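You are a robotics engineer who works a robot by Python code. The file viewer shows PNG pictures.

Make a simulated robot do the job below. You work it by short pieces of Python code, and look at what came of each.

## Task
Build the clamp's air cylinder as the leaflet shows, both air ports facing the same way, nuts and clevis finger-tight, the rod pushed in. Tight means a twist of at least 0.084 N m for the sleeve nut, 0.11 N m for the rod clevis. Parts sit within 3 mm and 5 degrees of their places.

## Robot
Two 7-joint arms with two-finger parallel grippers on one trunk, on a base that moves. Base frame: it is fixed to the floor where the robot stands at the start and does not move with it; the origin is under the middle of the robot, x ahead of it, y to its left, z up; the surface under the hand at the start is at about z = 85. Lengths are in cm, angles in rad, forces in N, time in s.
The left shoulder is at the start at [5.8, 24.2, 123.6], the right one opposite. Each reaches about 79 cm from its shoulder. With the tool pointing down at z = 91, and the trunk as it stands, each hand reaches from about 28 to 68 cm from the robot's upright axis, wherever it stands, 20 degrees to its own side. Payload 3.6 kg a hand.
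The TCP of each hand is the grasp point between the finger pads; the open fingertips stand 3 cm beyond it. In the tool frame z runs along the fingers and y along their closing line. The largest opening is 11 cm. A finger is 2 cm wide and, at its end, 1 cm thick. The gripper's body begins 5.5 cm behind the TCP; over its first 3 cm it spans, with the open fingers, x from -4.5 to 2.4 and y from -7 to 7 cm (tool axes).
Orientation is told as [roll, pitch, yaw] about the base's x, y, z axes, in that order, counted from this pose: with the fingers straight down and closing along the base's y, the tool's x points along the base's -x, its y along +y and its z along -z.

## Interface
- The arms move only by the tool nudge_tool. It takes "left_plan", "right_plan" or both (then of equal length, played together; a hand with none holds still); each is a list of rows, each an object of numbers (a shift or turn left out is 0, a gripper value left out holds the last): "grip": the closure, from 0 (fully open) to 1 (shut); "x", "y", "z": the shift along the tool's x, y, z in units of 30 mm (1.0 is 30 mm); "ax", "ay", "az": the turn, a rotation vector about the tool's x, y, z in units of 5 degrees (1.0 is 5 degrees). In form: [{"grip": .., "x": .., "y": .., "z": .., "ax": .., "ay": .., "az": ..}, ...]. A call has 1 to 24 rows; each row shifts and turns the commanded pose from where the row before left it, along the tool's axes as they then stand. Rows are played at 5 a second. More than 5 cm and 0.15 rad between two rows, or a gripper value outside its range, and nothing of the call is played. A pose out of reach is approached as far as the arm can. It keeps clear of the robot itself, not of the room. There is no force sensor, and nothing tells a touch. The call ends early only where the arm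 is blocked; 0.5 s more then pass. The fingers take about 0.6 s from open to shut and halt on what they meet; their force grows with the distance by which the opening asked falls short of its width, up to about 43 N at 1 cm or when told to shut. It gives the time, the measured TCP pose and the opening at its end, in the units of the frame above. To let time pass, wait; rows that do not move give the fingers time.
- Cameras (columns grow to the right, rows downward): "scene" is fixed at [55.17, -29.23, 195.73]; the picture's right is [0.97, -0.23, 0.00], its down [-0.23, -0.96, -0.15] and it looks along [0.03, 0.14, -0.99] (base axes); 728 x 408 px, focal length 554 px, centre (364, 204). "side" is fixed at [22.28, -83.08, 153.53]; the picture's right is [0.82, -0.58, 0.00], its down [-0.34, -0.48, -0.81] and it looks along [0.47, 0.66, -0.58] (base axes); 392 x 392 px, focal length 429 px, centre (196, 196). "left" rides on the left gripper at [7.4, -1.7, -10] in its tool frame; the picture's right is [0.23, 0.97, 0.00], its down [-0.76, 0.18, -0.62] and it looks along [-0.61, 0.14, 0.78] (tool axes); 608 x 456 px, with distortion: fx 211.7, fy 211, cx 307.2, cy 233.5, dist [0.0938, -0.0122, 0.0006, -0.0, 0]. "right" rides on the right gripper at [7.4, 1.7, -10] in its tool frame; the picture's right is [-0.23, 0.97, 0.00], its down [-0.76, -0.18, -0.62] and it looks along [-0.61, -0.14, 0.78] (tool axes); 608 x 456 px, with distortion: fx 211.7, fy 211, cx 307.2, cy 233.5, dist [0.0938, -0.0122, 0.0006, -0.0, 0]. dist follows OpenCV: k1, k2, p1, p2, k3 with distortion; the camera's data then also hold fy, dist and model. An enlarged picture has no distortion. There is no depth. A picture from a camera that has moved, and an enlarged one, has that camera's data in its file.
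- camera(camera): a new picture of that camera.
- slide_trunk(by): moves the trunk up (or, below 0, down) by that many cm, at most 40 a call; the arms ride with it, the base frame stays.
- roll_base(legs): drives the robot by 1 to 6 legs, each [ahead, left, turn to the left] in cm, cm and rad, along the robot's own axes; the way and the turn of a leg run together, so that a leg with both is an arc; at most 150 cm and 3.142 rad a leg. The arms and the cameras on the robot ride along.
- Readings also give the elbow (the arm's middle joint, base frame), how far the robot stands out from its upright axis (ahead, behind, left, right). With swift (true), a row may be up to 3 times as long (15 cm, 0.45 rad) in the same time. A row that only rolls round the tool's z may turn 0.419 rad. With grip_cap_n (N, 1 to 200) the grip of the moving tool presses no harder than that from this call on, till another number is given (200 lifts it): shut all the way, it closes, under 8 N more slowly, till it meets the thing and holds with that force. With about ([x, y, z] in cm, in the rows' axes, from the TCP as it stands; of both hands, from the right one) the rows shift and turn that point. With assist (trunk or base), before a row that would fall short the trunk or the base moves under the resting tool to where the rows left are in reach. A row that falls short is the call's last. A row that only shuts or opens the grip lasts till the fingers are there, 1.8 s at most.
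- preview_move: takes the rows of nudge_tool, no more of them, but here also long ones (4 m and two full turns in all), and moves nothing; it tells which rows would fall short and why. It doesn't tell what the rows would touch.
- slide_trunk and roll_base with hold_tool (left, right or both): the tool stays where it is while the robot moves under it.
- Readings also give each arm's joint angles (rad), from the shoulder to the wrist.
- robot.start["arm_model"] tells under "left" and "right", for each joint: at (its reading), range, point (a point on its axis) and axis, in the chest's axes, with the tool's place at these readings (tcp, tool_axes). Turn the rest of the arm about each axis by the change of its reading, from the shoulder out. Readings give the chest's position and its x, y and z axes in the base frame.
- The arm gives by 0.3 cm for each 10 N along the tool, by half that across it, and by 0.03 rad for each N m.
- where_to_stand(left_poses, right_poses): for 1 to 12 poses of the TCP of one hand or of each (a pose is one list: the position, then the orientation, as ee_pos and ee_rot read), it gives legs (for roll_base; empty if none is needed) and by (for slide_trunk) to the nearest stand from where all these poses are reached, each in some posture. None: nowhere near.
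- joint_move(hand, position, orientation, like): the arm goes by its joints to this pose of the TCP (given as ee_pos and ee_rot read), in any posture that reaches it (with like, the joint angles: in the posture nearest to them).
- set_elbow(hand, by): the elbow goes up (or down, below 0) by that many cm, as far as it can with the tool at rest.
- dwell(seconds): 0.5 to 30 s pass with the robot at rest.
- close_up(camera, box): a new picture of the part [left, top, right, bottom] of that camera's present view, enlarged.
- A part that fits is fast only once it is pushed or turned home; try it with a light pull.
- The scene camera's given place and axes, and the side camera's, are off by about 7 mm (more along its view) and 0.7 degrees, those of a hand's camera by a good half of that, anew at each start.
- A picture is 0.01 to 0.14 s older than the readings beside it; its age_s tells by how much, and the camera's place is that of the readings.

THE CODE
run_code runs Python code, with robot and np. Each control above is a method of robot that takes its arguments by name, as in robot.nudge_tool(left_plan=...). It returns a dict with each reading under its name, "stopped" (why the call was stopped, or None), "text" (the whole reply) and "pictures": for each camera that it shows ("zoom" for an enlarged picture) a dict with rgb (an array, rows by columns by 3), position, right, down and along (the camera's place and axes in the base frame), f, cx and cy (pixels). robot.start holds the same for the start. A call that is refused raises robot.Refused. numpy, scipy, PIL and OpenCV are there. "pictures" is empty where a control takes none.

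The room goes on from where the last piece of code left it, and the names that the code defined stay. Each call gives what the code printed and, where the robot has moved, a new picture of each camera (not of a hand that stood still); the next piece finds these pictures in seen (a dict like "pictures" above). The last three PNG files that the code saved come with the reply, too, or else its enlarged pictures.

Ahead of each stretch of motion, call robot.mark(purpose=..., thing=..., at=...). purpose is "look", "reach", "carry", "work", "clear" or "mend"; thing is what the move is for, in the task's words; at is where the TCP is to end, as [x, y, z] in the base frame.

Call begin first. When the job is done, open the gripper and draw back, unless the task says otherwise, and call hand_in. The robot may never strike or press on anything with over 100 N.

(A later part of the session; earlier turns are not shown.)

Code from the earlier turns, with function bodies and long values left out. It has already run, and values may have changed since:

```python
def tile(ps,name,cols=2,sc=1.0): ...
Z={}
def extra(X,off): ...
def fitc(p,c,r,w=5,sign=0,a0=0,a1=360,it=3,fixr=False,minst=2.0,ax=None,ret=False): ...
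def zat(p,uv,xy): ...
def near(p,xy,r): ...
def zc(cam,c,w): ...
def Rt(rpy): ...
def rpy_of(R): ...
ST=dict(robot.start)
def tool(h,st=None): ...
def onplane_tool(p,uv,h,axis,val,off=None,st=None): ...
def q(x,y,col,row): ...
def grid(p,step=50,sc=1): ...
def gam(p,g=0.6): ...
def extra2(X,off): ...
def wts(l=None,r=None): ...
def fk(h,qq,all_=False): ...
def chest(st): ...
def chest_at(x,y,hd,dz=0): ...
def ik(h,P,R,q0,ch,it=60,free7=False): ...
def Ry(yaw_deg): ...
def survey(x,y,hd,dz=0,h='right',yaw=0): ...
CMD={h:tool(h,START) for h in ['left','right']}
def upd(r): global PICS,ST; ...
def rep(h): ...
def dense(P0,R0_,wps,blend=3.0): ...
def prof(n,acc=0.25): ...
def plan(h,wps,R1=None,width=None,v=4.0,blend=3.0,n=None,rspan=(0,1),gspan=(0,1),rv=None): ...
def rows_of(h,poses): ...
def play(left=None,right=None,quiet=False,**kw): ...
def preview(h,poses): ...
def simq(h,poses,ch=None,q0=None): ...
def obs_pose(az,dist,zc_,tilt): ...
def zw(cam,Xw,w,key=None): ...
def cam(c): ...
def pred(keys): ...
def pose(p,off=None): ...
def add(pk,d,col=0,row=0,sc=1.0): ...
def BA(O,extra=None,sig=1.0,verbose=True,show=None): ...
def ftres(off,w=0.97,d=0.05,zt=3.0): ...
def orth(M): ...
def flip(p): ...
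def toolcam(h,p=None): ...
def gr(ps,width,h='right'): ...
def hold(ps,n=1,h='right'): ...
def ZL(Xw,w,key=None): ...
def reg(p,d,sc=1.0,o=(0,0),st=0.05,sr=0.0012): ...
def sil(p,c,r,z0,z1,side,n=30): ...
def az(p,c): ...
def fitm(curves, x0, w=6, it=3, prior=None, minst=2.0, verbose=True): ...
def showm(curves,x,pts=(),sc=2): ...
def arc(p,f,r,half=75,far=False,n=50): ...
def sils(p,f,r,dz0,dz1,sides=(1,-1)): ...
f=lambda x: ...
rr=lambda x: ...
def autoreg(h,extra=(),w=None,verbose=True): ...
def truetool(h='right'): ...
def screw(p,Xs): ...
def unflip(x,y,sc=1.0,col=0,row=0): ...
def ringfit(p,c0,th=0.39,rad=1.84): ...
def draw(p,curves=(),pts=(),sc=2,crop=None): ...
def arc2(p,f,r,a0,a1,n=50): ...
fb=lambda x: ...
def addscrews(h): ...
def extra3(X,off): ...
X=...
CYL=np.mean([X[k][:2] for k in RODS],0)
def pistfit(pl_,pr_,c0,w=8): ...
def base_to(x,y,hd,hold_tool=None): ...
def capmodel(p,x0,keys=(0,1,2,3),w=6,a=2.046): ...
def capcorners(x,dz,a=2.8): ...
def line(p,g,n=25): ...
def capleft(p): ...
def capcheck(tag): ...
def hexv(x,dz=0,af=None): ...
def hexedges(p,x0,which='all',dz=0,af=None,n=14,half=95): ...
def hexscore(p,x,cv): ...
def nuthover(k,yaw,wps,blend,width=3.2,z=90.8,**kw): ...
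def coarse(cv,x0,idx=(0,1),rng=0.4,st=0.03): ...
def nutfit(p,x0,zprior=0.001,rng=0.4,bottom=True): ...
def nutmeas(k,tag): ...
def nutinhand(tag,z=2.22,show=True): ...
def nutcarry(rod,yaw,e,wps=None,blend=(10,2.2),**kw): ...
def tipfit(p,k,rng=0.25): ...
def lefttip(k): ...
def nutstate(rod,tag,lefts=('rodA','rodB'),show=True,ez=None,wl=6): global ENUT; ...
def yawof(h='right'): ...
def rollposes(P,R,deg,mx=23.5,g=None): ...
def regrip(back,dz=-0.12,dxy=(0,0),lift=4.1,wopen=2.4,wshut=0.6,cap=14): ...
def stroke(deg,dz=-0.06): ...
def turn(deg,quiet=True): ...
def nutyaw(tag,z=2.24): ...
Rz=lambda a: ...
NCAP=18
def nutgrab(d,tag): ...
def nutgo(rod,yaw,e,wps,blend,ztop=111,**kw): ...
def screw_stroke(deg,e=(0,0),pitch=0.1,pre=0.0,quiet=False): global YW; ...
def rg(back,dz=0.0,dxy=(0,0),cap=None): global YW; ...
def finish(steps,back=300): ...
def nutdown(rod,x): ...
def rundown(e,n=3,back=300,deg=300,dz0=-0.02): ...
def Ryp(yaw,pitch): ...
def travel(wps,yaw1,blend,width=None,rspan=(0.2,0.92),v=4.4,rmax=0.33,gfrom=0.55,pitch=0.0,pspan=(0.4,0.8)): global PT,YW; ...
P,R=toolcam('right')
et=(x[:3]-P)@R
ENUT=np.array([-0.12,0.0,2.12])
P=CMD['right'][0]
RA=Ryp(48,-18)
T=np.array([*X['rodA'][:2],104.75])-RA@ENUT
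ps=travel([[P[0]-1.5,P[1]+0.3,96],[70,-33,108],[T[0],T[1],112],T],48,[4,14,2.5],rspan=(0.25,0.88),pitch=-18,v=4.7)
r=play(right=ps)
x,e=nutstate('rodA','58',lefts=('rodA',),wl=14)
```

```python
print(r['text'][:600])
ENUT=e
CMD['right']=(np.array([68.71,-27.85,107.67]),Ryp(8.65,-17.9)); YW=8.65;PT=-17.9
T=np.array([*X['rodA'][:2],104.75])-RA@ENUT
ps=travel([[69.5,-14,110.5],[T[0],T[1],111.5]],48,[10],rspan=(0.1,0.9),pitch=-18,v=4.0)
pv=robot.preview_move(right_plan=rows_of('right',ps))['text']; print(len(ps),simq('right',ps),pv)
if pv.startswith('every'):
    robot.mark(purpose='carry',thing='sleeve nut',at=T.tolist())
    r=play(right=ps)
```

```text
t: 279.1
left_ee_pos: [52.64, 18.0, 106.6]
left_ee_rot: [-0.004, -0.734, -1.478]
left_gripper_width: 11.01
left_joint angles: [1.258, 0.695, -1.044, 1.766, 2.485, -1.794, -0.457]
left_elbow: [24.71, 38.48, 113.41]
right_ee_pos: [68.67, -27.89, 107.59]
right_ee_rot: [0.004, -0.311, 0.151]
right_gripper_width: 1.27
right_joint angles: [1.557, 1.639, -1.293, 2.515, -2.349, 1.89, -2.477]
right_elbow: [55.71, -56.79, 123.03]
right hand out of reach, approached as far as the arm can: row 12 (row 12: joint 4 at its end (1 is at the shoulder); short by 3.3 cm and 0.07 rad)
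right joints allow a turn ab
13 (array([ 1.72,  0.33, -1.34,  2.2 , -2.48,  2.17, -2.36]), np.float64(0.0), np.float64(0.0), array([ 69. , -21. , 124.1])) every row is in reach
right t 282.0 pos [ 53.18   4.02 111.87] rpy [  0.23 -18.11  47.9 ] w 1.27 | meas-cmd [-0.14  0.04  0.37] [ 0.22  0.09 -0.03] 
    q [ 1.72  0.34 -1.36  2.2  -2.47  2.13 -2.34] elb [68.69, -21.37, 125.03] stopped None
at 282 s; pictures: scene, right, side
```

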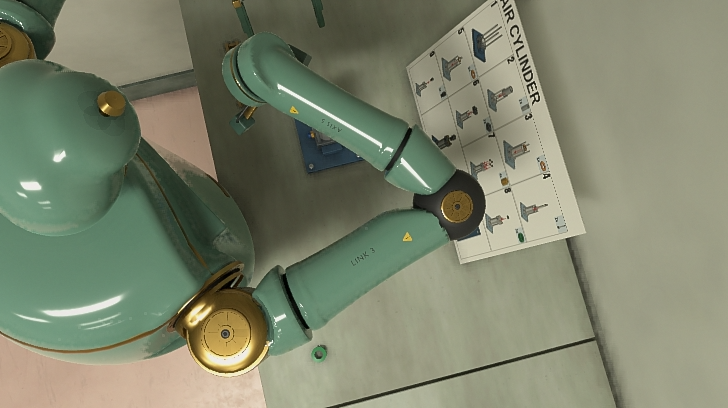

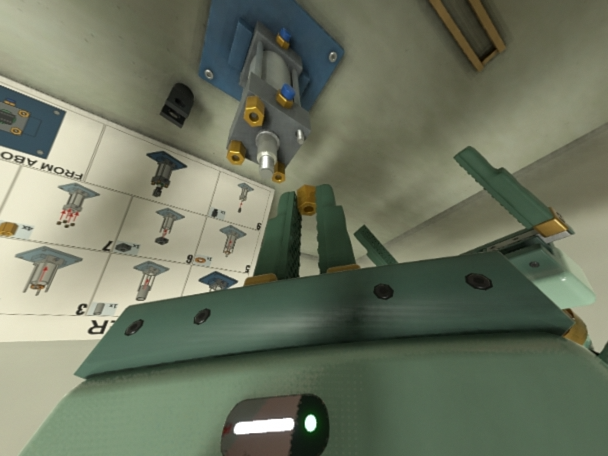

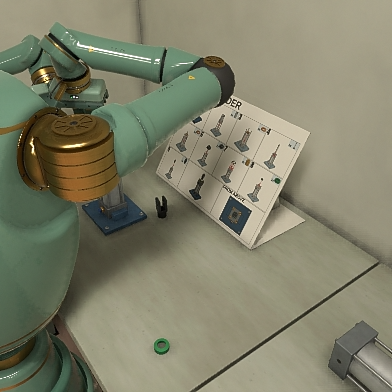

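```python
cam('right');autoreg('right');P,R=truetool();print(P,np.degrees(rpy_of(R)))
CMD['right']=(P.copy(),CMD['right'][1])
T=np.array([*X['rodA'][:2],104.4])-RA@ENUT
r=play(right=plan('right',[[T[0],T[1],110.5],T],n=5,blend=1))
x,e=nutstate('rodA','59',lefts=('rodA',),wl=10)
```

```text
reg right 2 [-0.134  0.006  0.019] [-0.021 -0.113 -0.062] res [-0.3  0.1  0.  -0.1]
[ 53.247   4.022 111.882] [  0.236 -18.098  47.854]
right t 283.4 pos [ 53.16   4.07 106.28] rpy [  0.52 -18.16  47.78] w 1.27 | meas-cmd [-0.16  0.09 -0.12] [ 0.45  0.25 -0.06] 
    q [ 1.63  0.36 -1.5   2.22 -2.55  2.   -2.25] elb [69.04, -21.99, 122.65] stopped None
fit [ 53.84    4.57  104.334   2.407   1.3  ] [(50, 0.16), (50, 0.42), (14, 1.47), (14, 0.83), (14, 0.08), (13, 1.17)]
tool [ 53.335   3.987 106.29 ] tool-cmd [ 0.013  0.011 -0.11 ] nut-rod [-0.026 -0.008] bottom z 102.734 in tool [-0.121  0.005  2.099]
at 283 s; pictures: scene, right, side, a.png
```

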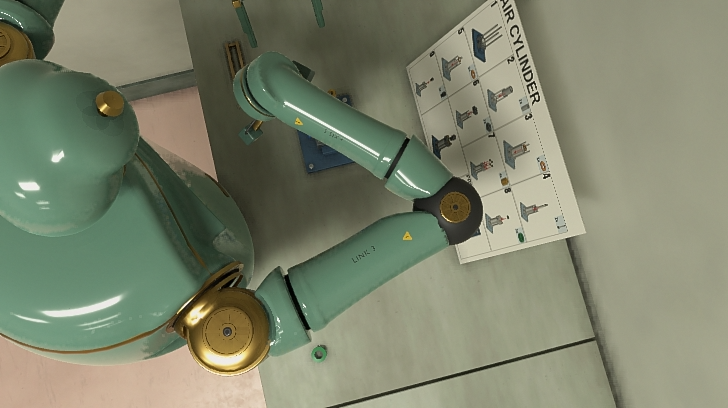

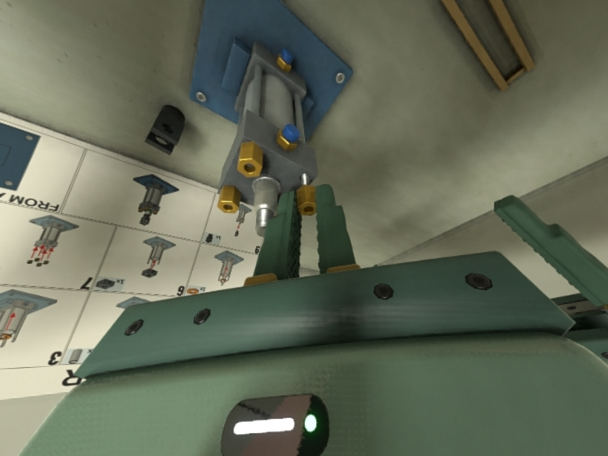

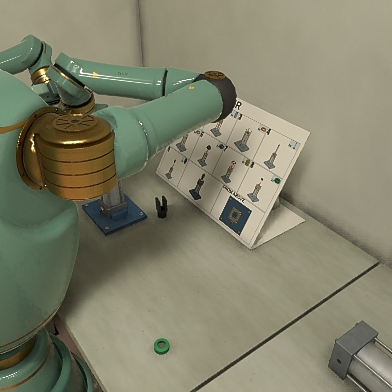

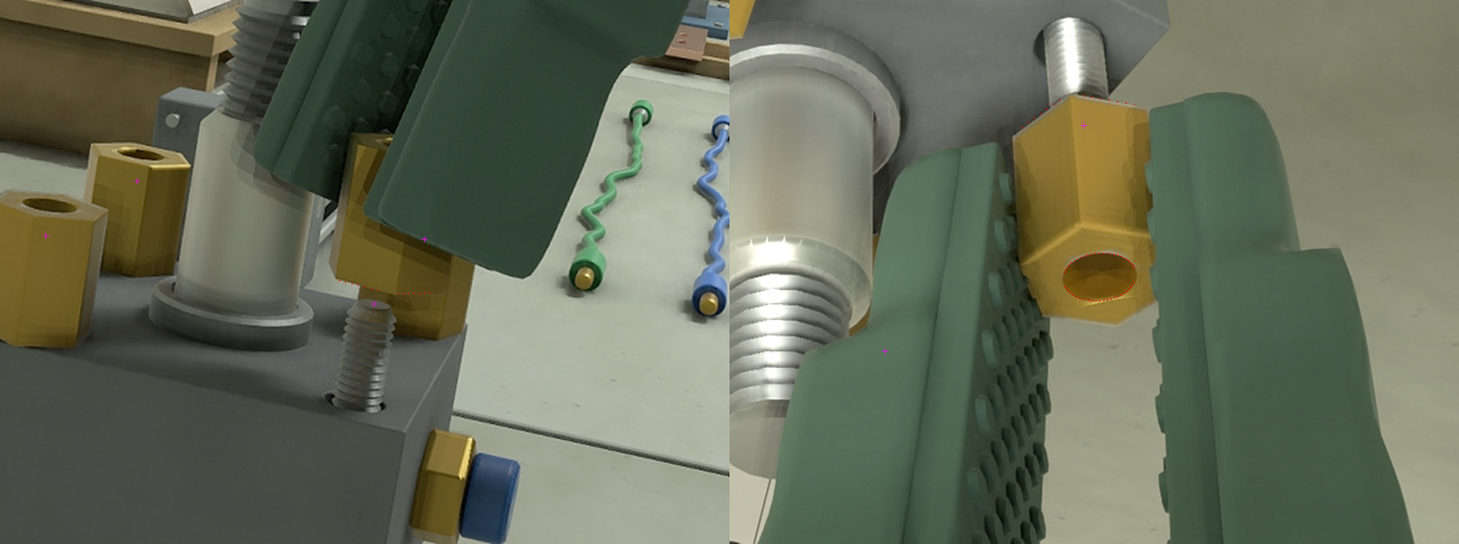

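```python
ENUT=e
P,R=CMD['right']; d=X['rodA'][:2]-x[:2]+[0.02,0.01]; z0=P[2]-(x[2]-1.6-102.38)
robot.mark(purpose='carry',thing='sleeve nut',at=[*(P[:2]+d),z0-0.82])
r=play(right=[(np.array([*(P[:2]+d),z]),R,None) for z in (z0+0.15,z0-0.05,z0-0.3,z0-0.55,z0-0.72,z0-0.82)])
x,e=nutstate('rodA','60',lefts=(),wl=8)
```

```text
right t 285.0 pos [ 53.38   4.08 105.2 ] rpy [  0.17 -18.16  47.9 ] w 1.27 | meas-cmd [ 0.01  0.09 -0.03] [ 0.23  0.01 -0.05] 
    q [ 1.62  0.36 -1.52  2.22 -2.57  1.98 -2.24] elb [68.72, -21.73, 121.88] stopped None
fit [ 53.945   4.561 103.167   2.405   1.3  ] [(50, 0.11), (50, 0.56), (14, 0.1), (14, 0.4), (14, 0.63), (14, 1.49)]
tool [ 53.415   3.947 105.154] tool-cmd [ 0.047 -0.047 -0.072] nut-rod [ 0.08  -0.017] bottom z 101.567 in tool [-0.147  0.004  2.141]
at 285 s; pictures: scene, right, side, a.png
```

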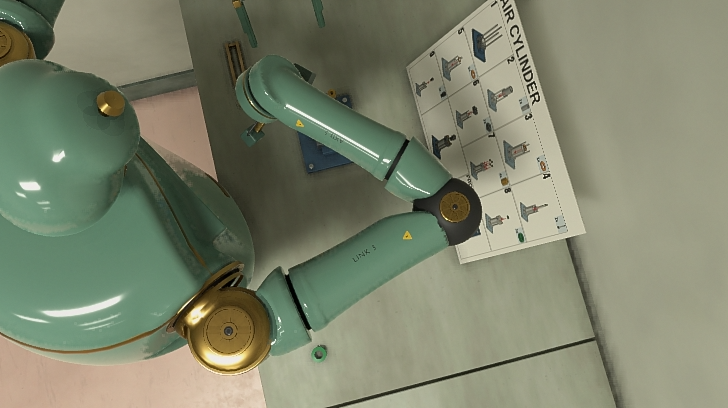

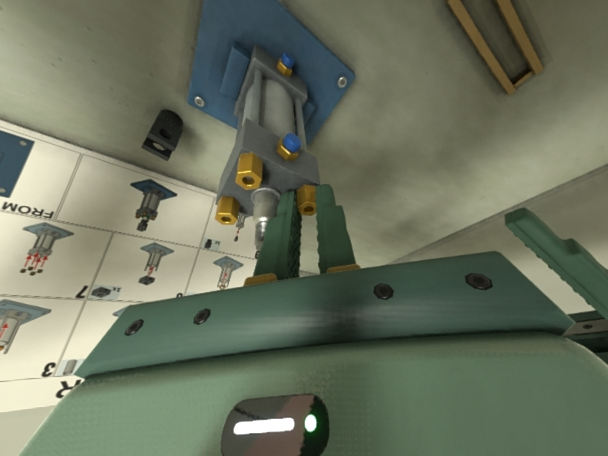

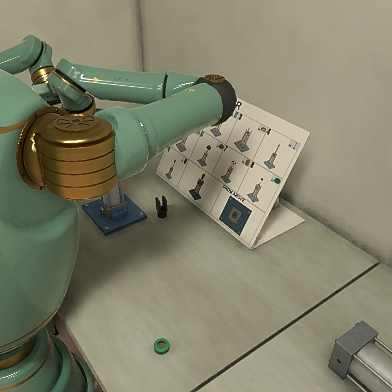

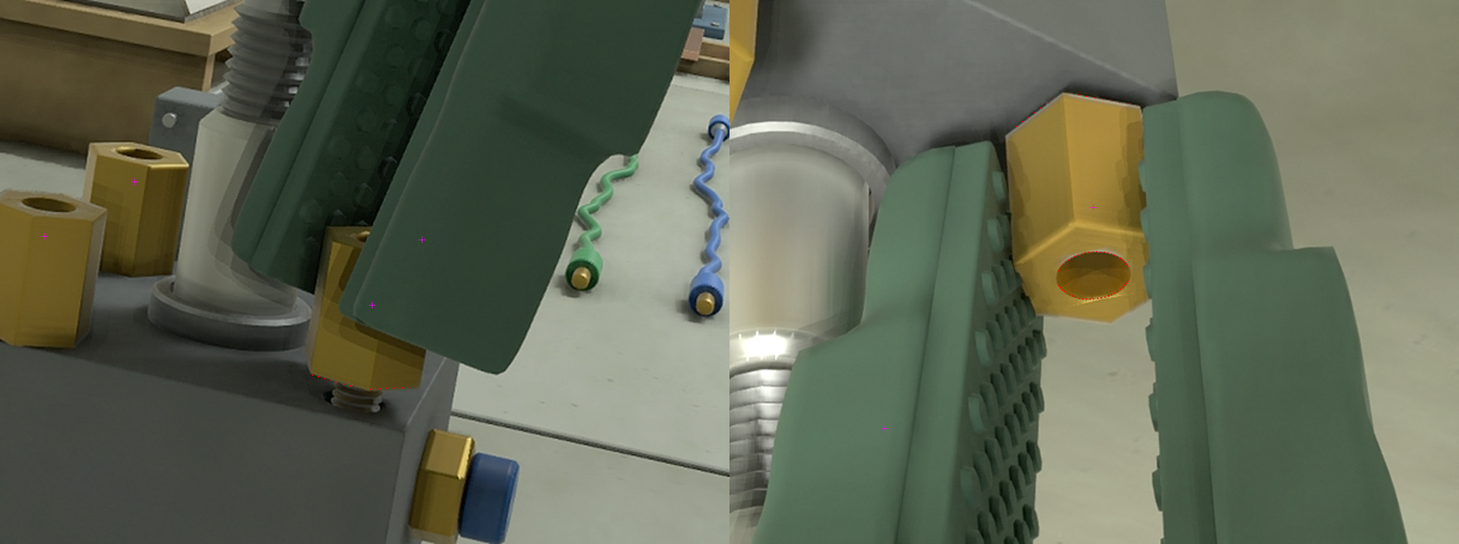

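```python
P,R=CMD['right']; e0=np.array([-0.135,0,2.12]); C0=P+R@e0; C1=np.array([53.86,4.60,C0[2]]); e1=np.array([0,0,2.33]); print(C0)
ps=[(P,R,1-1.8/11)]
for u in (0.15,0.42,0.7,0.92,1.0):
    Rn=Ryp(48,-18*(1-u)); ps.append((C0+(C1-C0)*u-Rn@(e0+(e1-e0)*min(1,u*1.5)),Rn,None))
robot.mark(purpose='work',thing='sleeve nut',at=ps[-1][0].tolist())
r=play(right=gr(hold(ps),0.4),grip_cap_n=NCAP); YW=48.0;PT=0.0
ENUT=np.array([0,0,2.33])
x,e=nutstate('rodA','61',lefts=(),wl=10)
```

```text
[ 53.892   4.576 103.252]
right t 287.8 pos [ 53.82   4.58 105.32] rpy [ 0.17  0.   48.3 ] w 1.27 | meas-cmd [-0.04 -0.02 -0.26] [0.11 0.13 0.3 ] 
    q [ 1.62  0.31 -1.48  1.96 -2.27  2.03 -2.46] elb [68.36, -20.21, 121.86] stopped None
fit [ 53.903   4.602 103.18    2.41    1.3  ] [(50, 0.22), (48, 0.61), (14, 0.28), (14, 0.19), (14, 0.57), (14, 0.19)]
tool [ 53.871   4.562 105.477] tool-cmd [ 0.011 -0.038 -0.104] nut-rod [0.037 0.024] bottom z 101.580 in tool [-0.045  0.001  2.297]
at 288 s; pictures: scene, right, side, a.png
```

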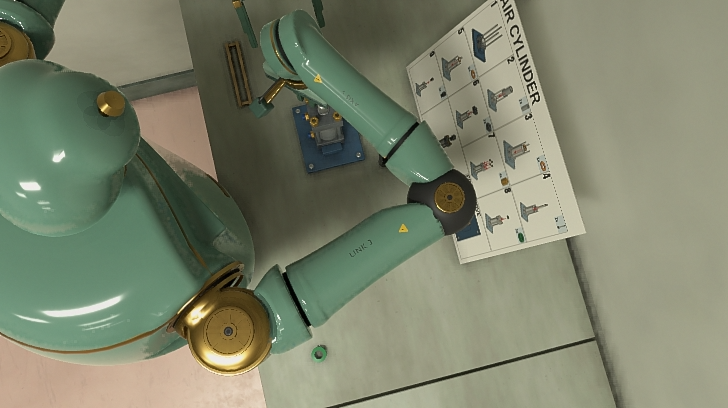

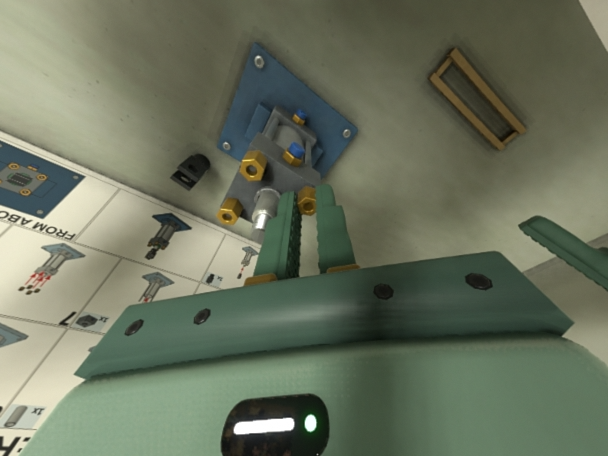

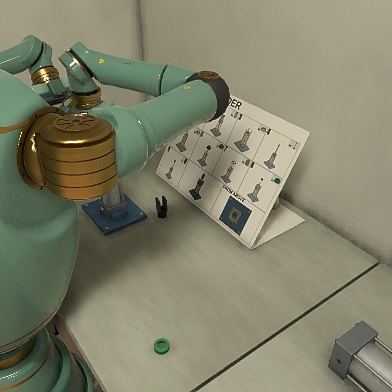

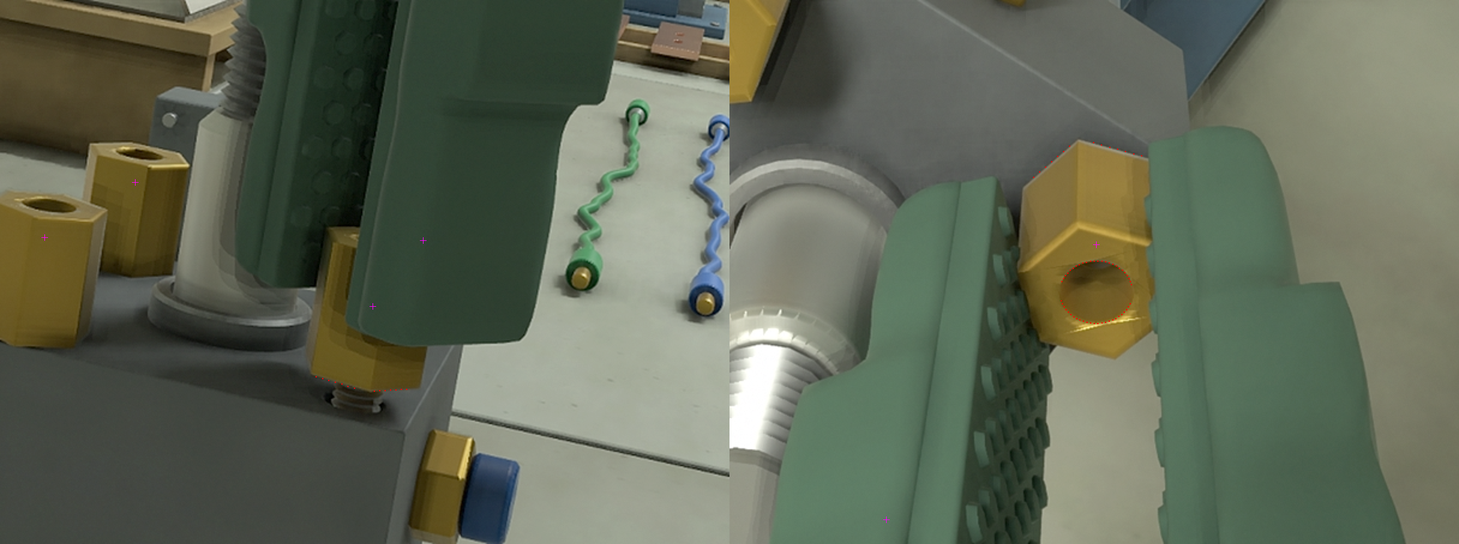

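```python
ENUT=e
screw_stroke(310,e,pitch=0.06,pre=0.13)
x,e=nutstate('rodA','62',lefts=(),wl=8,show=False)
if x[2]-1.6<101.52:
    ok=rundown(e,n=4,back=240,deg=240,dz0=0.04)
    ENUT=np.array([-0.02,0,2.2])
x,e=nutstate('rodA','63',lefts=(),wl=8)
```

```text
stroke to -262 meas 98.1 w 1.27 J7 2.71 dz -0.15 None
fit [ 53.9     4.586 103.085   3.285   1.3  ] [(50, 0.34), (50, 0.33), (14, 0.44), (14, 0.41), (12, 0.56), (13, 0.43)]
tool [ 53.913   4.569 105.302] tool-cmd [ 0.017 -0.02  -0.098] nut-rod [0.034 0.009] bottom z 101.485 in tool [-0.011  0.015  2.217]
right t 296.3 pos [ 53.93   4.55 105.21] rpy [  0.17   0.23 -21.72] w 1.27 | meas-cmd [ 0.05 -0.05 -0.23] [0.24 0.15 0.28] 
    q [ 1.86  0.3  -1.72  1.97 -1.96  1.7  -1.09] elb [67.73, -20.22, 128.21] stopped None
stroke to -262 meas 98.0 w 1.27 J7 2.73 dz -0.10 None
right t 304.4 pos [ 53.89   4.62 105.25] rpy [  0.29   0.29 -21.89] w 1.27 | meas-cmd [ 0.01  0.02 -0.12] [0.37 0.16 0.11] 
    q [ 1.84  0.3  -1.73  1.96 -1.97  1.68 -1.08] elb [68.04, -20.39, 128.78] stopped None
stroke to -262 meas 98.0 w 1.27 J7 2.72 dz -0.20 None
right t 312.5 pos [ 53.79   4.61 105.15] rpy [  0.17   0.06 -21.66] w 1.27 | meas-cmd [-0.09  0.01 -0.16] [ 0.18 -0.01  0.34] 
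    q [ 1.86  0.3  -1.74  1.96 -1.96  1.68 -1.08] elb [67.76, -20.06, 128.71] stopped None
stroke to -262 meas 98.0 w 1.27 J7 2.73 dz -0.15 None
right t 320.5 pos [ 53.84   4.56 104.91] rpy [  0.29   0.17 -21.72] w 1.27 | meas-cmd [-0.04 -0.04 -0.33] [0.33 0.05 0.28] 
    q [ 1.85  0.3  -1.75  1.96 -1.97  1.66 -1.07] elb [67.81, -20.62, 128.9] stopped None
stroke to -262 meas 97.5 w 1.27 J7 2.73 dz -0.23 None
fit [ 53.923   4.61  102.811   3.276   1.3  ] [(50, 0.57), (50, 0.36), (14, 0.18), (14, 1.69), (14, 1.47), (14, 0.52)]
tool [ 53.942   4.541 104.991] tool-cmd [ 0.061 -0.057 -0.182] nut-rod [0.058 0.033] bottom z 101.211 in tool [-0.065  0.004  2.18 ]
at 323 s; pictures: scene, right, side, a.png
```

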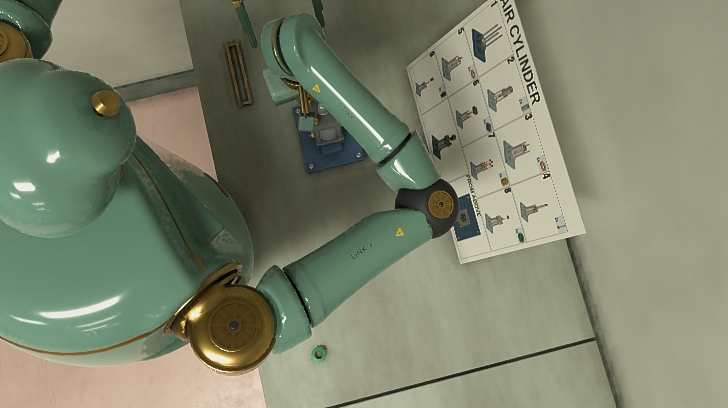

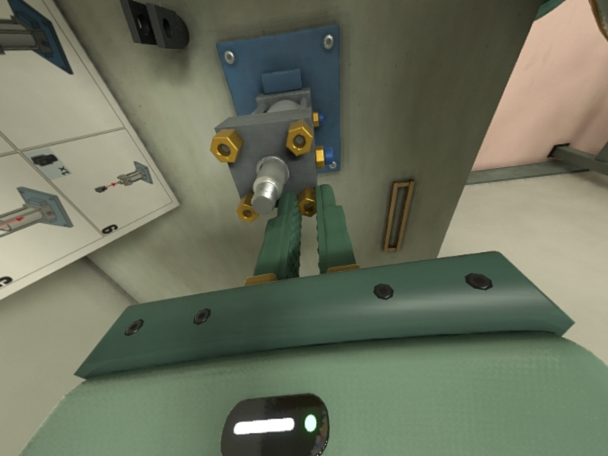

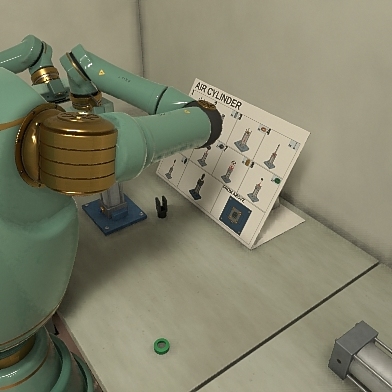

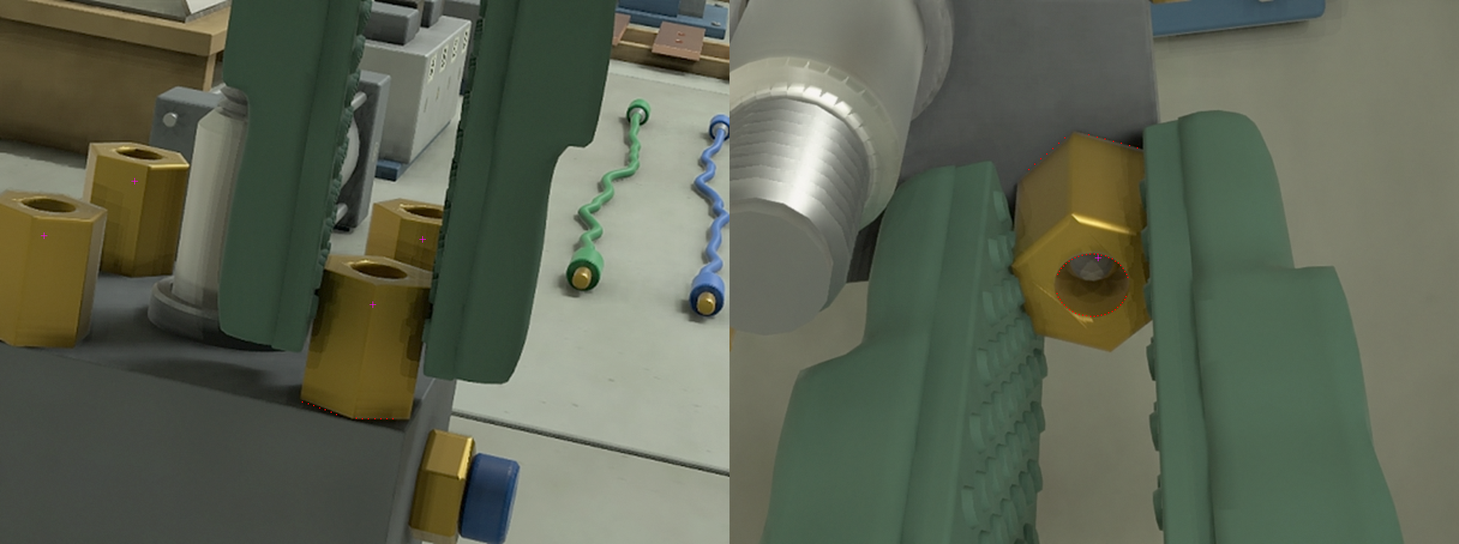

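```python
print(finish([170,45,35],back=240))
a=nutyaw('64',z=2.2); cam('left'); b=zw('left',X['rodA']-[0,0,0.5],60)
tile([a,gam(b,0.7).rotate(180)],'a.png',2)
```

```text
right t 328.7 pos [ 53.71   4.65 104.77] rpy [  0.11   0.34 -21.94] w 1.27 | meas-cmd [-0.17  0.05 -0.46] [0.23 0.28 0.06] 
    q [ 1.85  0.3  -1.74  1.96 -1.96  1.66 -1.07] elb [67.87, -20.38, 128.7] stopped None
stroke to -192 meas 168.0 w 1.27 J7 1.67 dz -0.40 None
stroke to -237 meas 122.9 w 1.35 J7 2.37 dz -0.43 None
True
nut lags hand by 10 hex world 42.9
at 332 s; pictures: scene, right, side, a.png
```

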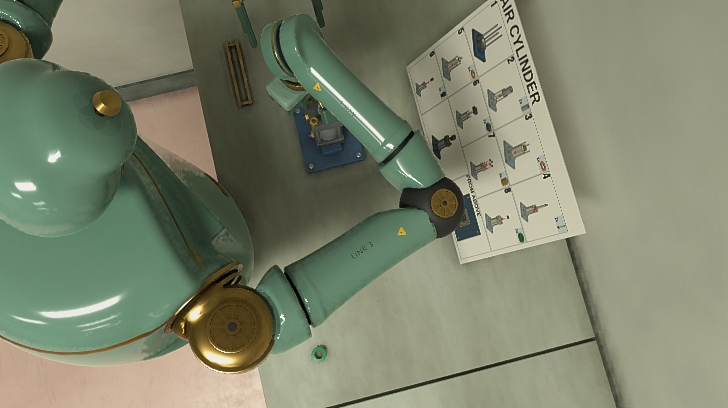

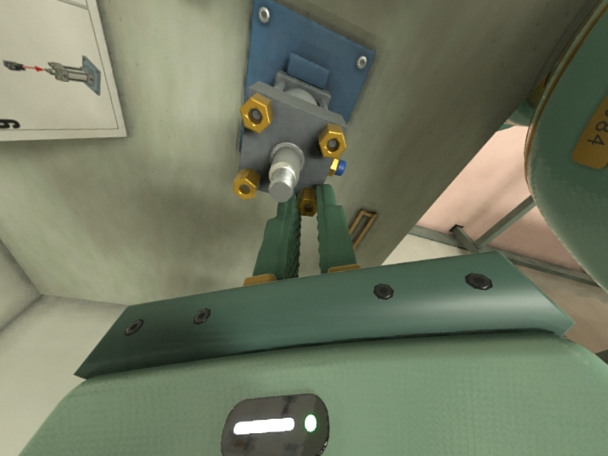

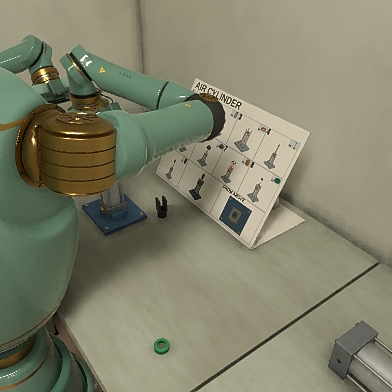

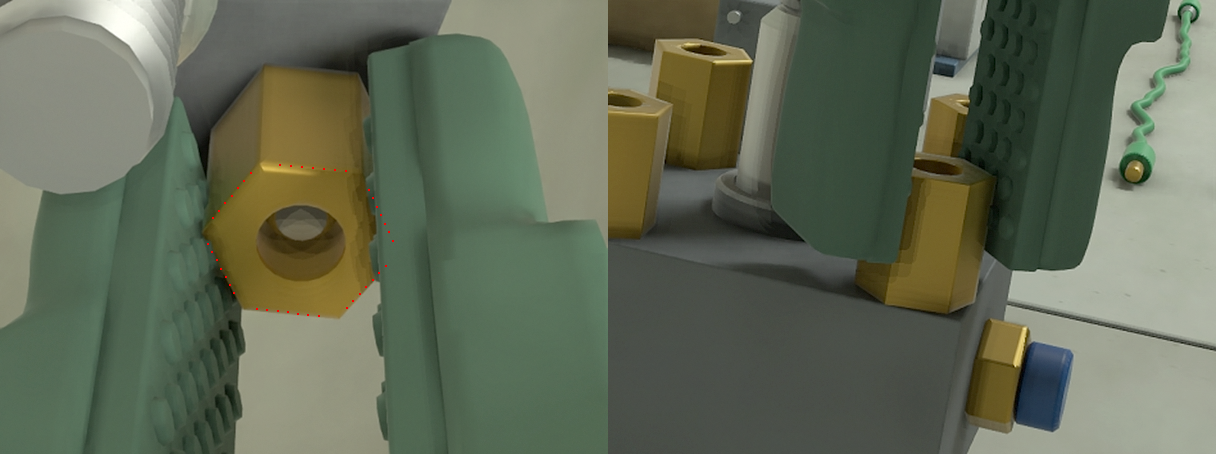

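```python
P,R=CMD['right']
robot.mark(purpose='clear',thing='sleeve nut',at=[P[0],P[1],110.7])
r=play(right=[(P,R,1-2.3/11),(P+[0,0,1.2],R,None),(P+[0,0,3.6],R,None),(P+[0,0,5.2],R,None),(P+[0,0,5.7],R,None)])
leg=base_to(13.5,-5.5,0.0); print(leg)
robot.mark(purpose='reach',thing='green ring',at=CMD['right'][0].tolist())
r=robot.roll_base(legs=[leg],hold_tool='both'); upd(r); print(r['stopped'],r['robot x, y, heading'],r['chest position']); rep('right');rep('left')
BASE=np.array(r['robot x, y, heading'])
cam('right');cam('left');cam('scene');autoreg('right');P,R=truetool();print(P,np.degrees(rpy_of(R)),CMD['right'][0])
CMD['right']=(P.copy(),CMD['right'][1])
a=zw('scene',X['green'],60); print(fitc(a,X['green'],1.44,5))
b=zw('left',[*CYL,102.5],70); c=zw('right',[64,-5,88],70,'r_clev'); tile([gam(b,0.7).rotate(180),gam(c,0.5)],'a.png',2)
```

```text
right t 333.6 pos [ 53.8    4.45 110.47] rpy [ -0.17  -0.29 123.01] w 2.31 | meas-cmd [-0.08 -0.15 -0.4 ] [0.33 0.01 0.01] 
    q [ 1.58  0.28 -1.28  1.95 -2.43  2.33  2.34] elb [67.86, -19.58, 122.19] stopped None
[-5.257964075816827, 9.729702450510183, -0.554]
None [13.36, -5.02, 0.003] [17.35, -5.29, 124.06]
right t 338.5 pos [ 53.76   4.62 110.5 ] rpy [  0.    -0.06 123.3 ] w 2.31 | meas-cmd [-0.12  0.02 -0.37] [0.05 0.03 0.3 ] 
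    q [ 1.69 -0.09 -1.41  1.45 -2.32  2.15  1.79] elb [50.02, -23.8, 125.0] stopped None
left t 338.5 pos [ 52.4   18.03 106.53] rpy [  0.06 -42.11 -84.51] w 11.01 | meas-cmd [-0.    0.16  0.01] [-0.11 -0.05  0.53] 
    q [ 0.94  1.29 -0.84  2.13  2.3  -1.34 -0.43] elb [28.36, 48.3, 118.35] stopped None
reg right 2 [-0.051 -0.069 -0.026] [ 0.085 -0.06  -0.025] res [ 0.2 -0.2 -0.4 -0. ]
[ 53.76    4.746 110.493] [  0.029   0.025 123.249] [ 53.88    4.598 110.874]
(array([ 44.742, -39.555,  85.871]), np.float64(1.4425320168401645), np.float64(0.21551546235531904), 87)
at 338 s; pictures: scene, right, side, a.png
```

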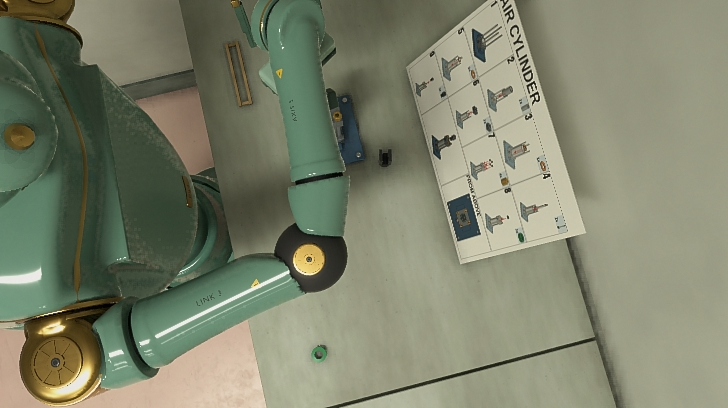

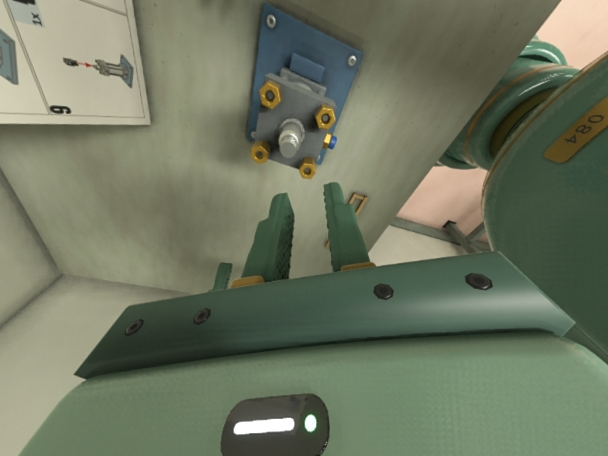

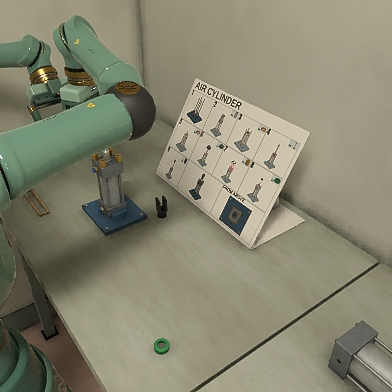

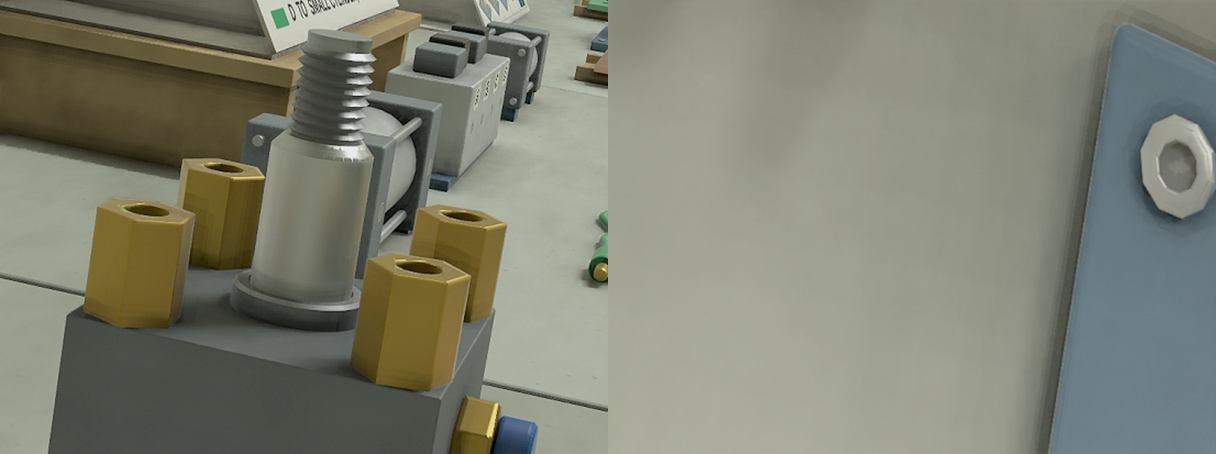

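```python
YW=-236.8; CMD['right']=(CMD['right'][0],Ry(YW))
G=np.array([44.74,-39.55,85.87]); T=np.array([G[0],G[1],90.3])
ps=travel([[50,-28,106],[T[0],T[1],96],T],-120,[12,4],width=4.6,rspan=(0.0,0.85),rmax=0.25)
pv=robot.preview_move(right_plan=rows_of('right',ps))['text']; print(len(ps),simq('right',ps),pv)
if pv.startswith('every'):
    robot.mark(purpose='reach',thing='green ring',at=T.tolist())
    r=play(right=ps,swift=True)
    cam('right'); p=zw('right',G,90,'r65')
    cv=[arc(p,f,1.44,half=80,far=True),arc(p,lambda x:x[:3]-[0,0,0.84],1.44,half=55),arc(p,f,0.84,half=70)]
    x=coarse(cv,G); x=fitm(cv,x,w=5,prior=[1,1,0.05]); P,R=toolcam('right'); print('rel',x-P,P)
    tile(showm(cv,x,sc=1),'a.png',1)
```

```text
17 (array([ 1.52,  1.38, -1.97,  2.26, -2.36,  1.39, -0.47]), np.float64(0.0), np.float64(0.0), array([ 27.7, -59.5, 121.4])) every row is in reach
right t 342.1 pos [ 44.79 -39.61  90.27] rpy [  -0.46    0.   -120.03] w 4.62 | meas-cmd [ 0.05 -0.06 -0.03] [ 0.23  0.4  -0.03] 
    q [ 1.49  1.38 -1.94  2.26 -2.36  1.4  -0.49] elb [27.53, -59.64, 121.32] stopped None
fit [ 44.684 -39.746  85.881] [(50, 0.29), (43, 0.4), (34, 1.07)]
rel [-0.028 -0.058 -4.492] [ 44.713 -39.687  90.372]
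at 342 s; pictures: scene, right, side, a.png
```

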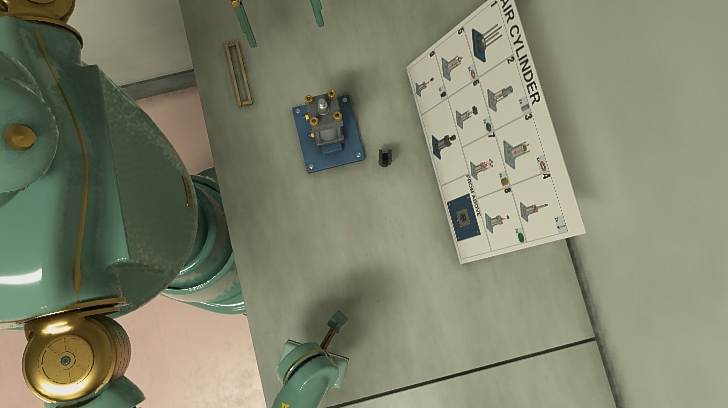

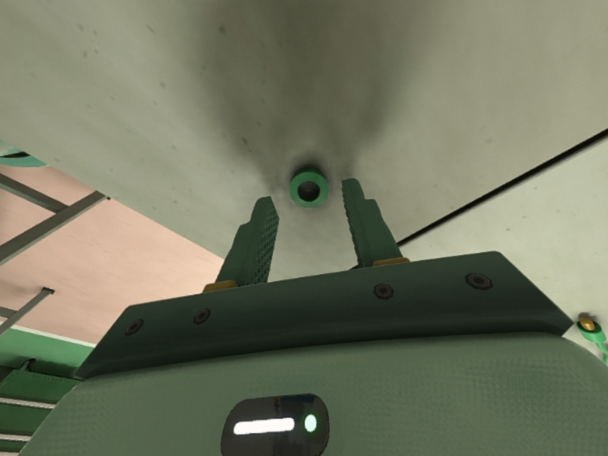

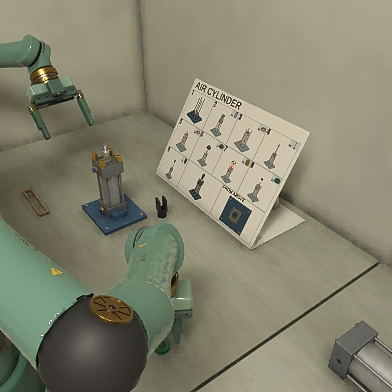

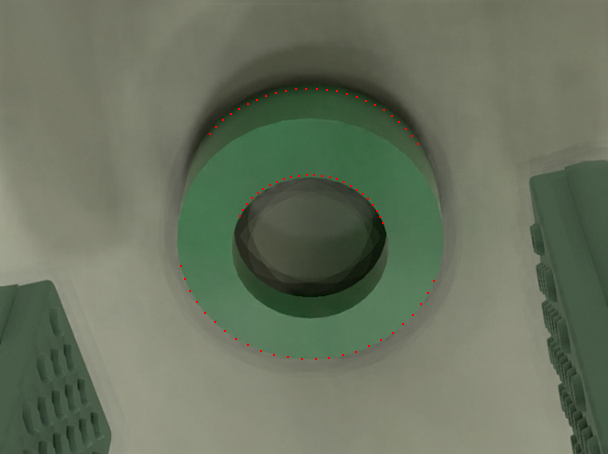

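```python
cam('scene');cam('side')
Z['sc_clev']=zc('scene',(385,158),50);Z['sd_clev2']=zc('side',(162,208),45)
d=x-P; P,R=CMD['right']; T=P+[d[0],d[1],d[2]+2.42]
robot.mark(purpose='reach',thing='green ring',at=T.tolist())
ps=plan('right',[T],n=3); ps=[(a,b,1-3.9/11) for a,b,_ in ps]
r=play(right=gr(hold(ps),2.1),grip_cap_n=24)
def greenfit(p,c0,extra=()):
    cv=[arc(p,f,1.44,half=50,far=True),arc(p,lambda x:x[:3]-[0,0,0.84],1.44,half=50),arc(p,f,1.44,half=45)]+list(extra)
    x=coarse(cv,np.array(c0),rng=0.21); return cv,fitm(cv,x,w=4,prior=[1,1,0.05])
cam('right');P,R=toolcam('right');p=zw('right',P+R@[0,0,2.4],90,'r66');cv,x=greenfit(p,P+R@[0,0,2.4]);EG=(x-P)@R;print('in tool',EG)
if abs(ST['right_gripper_width']-2.8)<0.2 and np.hypot(*EG[:2])<0.3:
    P=CMD['right'][0]; T=np.array([55.96,2.58,109.3])-Ry(-89)@[EG[0],EG[1],0]
    ps=travel([[P[0]+0.5,P[1],96],[51,-24,108],[T[0],T[1],112],T],-89,[4,12,2.3],rspan=(0.1,0.85))
    pv=robot.preview_move(right_plan=rows_of('right',ps))['text']; print(len(ps),pv)
    if pv.startswith('every'):
        robot.mark(purpose='carry',thing='green ring',at=T.tolist())
        r=play(right=ps)
        cam('left');cam('right');autoreg('left');autoreg('right')
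        P,R=truetool(); c0=P+R@EG
        pl_=zw('left',[*CYL,105.3],80,'l67');pr_=zw('right',c0,100,'r67')
        cv,x=greenfit(pr_,c0,[arc(pl_,lambda x:x[:3]-[0,0,0.84],1.44,half=50),arc(pl_,f,1.44,half=45)]); print('ring',x-[*CYL,0],'in tool',(x-P)@R)
        cvr=sils(pl_,f,0.79,-3.5,-1.9)+[arc(pr_,f,0.5,half=70,far=True)]
        xr=fitm(cvr,[*CYL,105.55],w=6,prior=[1,1,.001]);print('rod',xr-[*CYL,0])
        tile(showm(cv+[(p,(lambda y,g=g:g(xr))) for p,g in cvr],x)[::-1],'a.png',2,0.6)
```

```text
right t 344.0 pos [ 44.66 -39.63  88.2 ] rpy [  -0.17   -0.06 -119.86] w 2.78 | meas-cmd [-0.05 -0.02 -0.03] [0.04 0.18 0.14] 
    q [ 1.44  1.36 -1.95  2.22 -2.38  1.34 -0.45] elb [28.13, -59.2, 120.32] stopped None
fit [ 44.72  -39.567  85.882] [(50, 0.47), (9, 0.99), (44, 0.74)]
in tool [ 0.101 -0.002  2.316]
18 every row is in reach
right t 347.9 pos [ 55.94   2.41 109.28] rpy [  0.     0.11 -88.87] w 2.77 | meas-cmd [-0.02 -0.07 -0.02] [0.11 0.   0.13] 
    q [ 1.86 -0.02 -1.64  1.46 -1.96  1.83 -0.7 ] elb [49.99, -25.85, 129.35] stopped None
reg left 1 [0.105 0.049 0.005] [-0.048  0.082  0.066] res [0.3 0.2]
reg right 3 [-0.003 -0.015  0.045] [-0.007  0.046 -0.078] res [ 0.5  0.7 -0.4 -0.4 -0.1 -0.3]
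fit [ 55.927   2.58  107.012] [(50, 0.31), (24, 0.93), (18, 0.65), (2, 1.37), (50, 0.51)]
ring [ -0.021   0.013 107.012] in tool [0.117 0.017 2.306]
fit [ 55.998   2.571 105.55 ] [(30, 0.35), (29, 0.66), (14, 0.73)]
rod [  0.049   0.004 105.55 ]
at 348 s; pictures: scene, right, side, a.png
```

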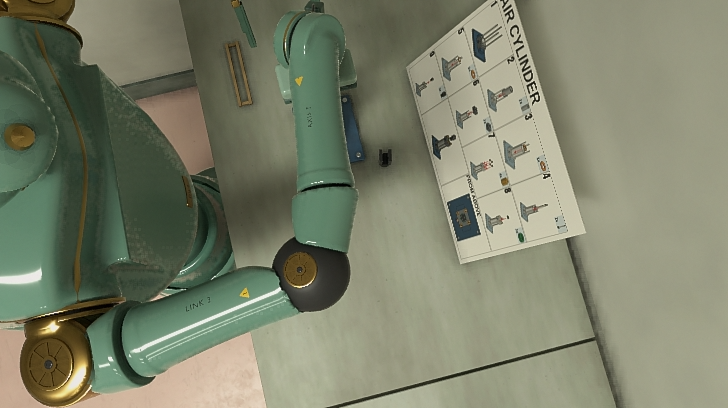

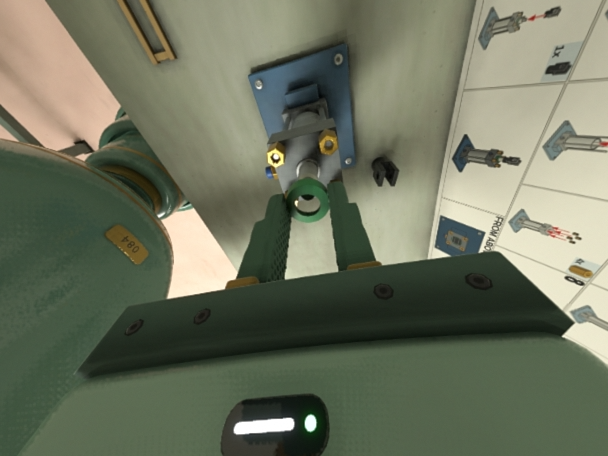

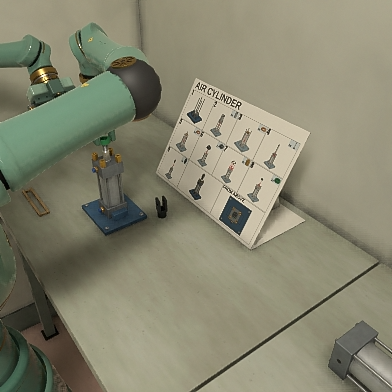

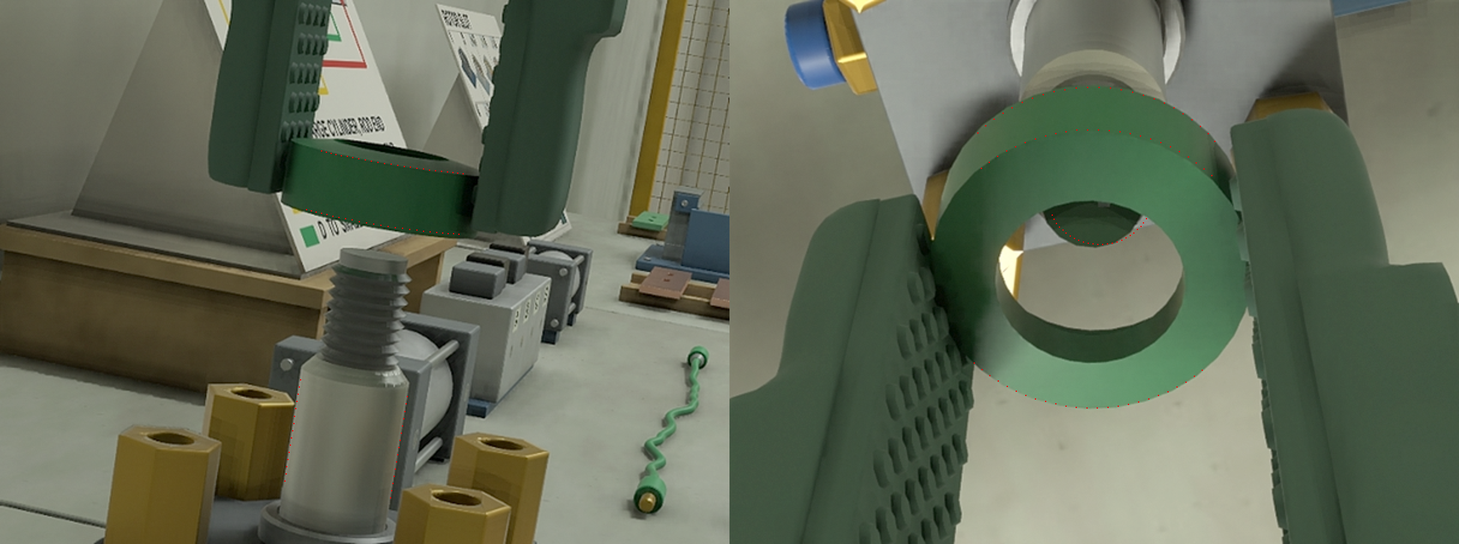

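```python
P,R=CMD['right']; xy=P[:2]+[0.07,0.0]; z=P[2]
robot.mark(purpose='carry',thing='green ring',at=[*xy,z-5.3])
r=play(right=[(np.array([*xy,z-dz]),R,None) for dz in (0.35,1.0,1.7,2.3,2.8,3.3,3.9,4.3)])
if tool('right')[0][2]-CMD['right'][0][2]<0.25:
    robot.mark(purpose='work',thing='green ring',at=[*xy,z-5.3])
    r=play(right=[(np.array([*xy,z-dz]),R,None) for dz in (4.5,4.75,5.0,5.2,5.35)])
cam('left');cam('right');autoreg('left');autoreg('right')
P,R=truetool(); c0=P+R@EG; print(P,P-CMD['right'][0],c0)
pl_=zw('left',[*CYL,102],60,'l68');pr_=zw('right',c0,100,'r68')
cv=[arc(pr_,f,1.44,half=35),arc(pl_,f,1.44,half=25),arc(pl_,lambda x:x[:3]-[0,0,0.9],1.44,half=25)]
x=fitm(cv,c0,w=6,prior=[.01,.01,1]); print('ring',x-[*CYL,0],'in tool',(x-P)@R)
tile(showm(cv,x)[::-1],'a.png',2,0.6)
```

```text
right t 349.8 pos [ 56.12   2.53 104.93] rpy [  0.     0.11 -88.87] w 2.77 | meas-cmd [ 0.09  0.05 -0.07] [0.11 0.   0.13] 
    q [ 1.78 -0.02 -1.69  1.46 -2.    1.76 -0.66] elb [50.31, -25.83, 126.6] stopped None
right t 351.0 pos [ 55.92   2.41 104.24] rpy [  0.     0.23 -88.92] w 2.78 | meas-cmd [-0.11 -0.07  0.29] [0.23 0.   0.08] 
    q [ 1.76 -0.02 -1.7   1.46 -2.    1.75 -0.65] elb [50.74, -25.79, 126.34] stopped None
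reg left 1 [0.116 0.048 0.003] [-0.045  0.088  0.069] res [0.3 0.2]
reg right 3 [-0.014 -0.027  0.031] [ 0.007 -0.015  0.003] res [ 0.6  0.2 -0.1 -0.4 -0.6  0.2]
[ 55.966   2.445 104.386] [-0.068 -0.034  0.436] [ 55.958   2.551 102.071]
fit [ 55.946   2.544 102.048] [(36, 0.23), (0, None), (50, 0.26)]
ring [ -0.002  -0.024 102.048] in tool [ 0.094 -0.014  2.339]
at 351 s; pictures: scene, right, side, a.png
```

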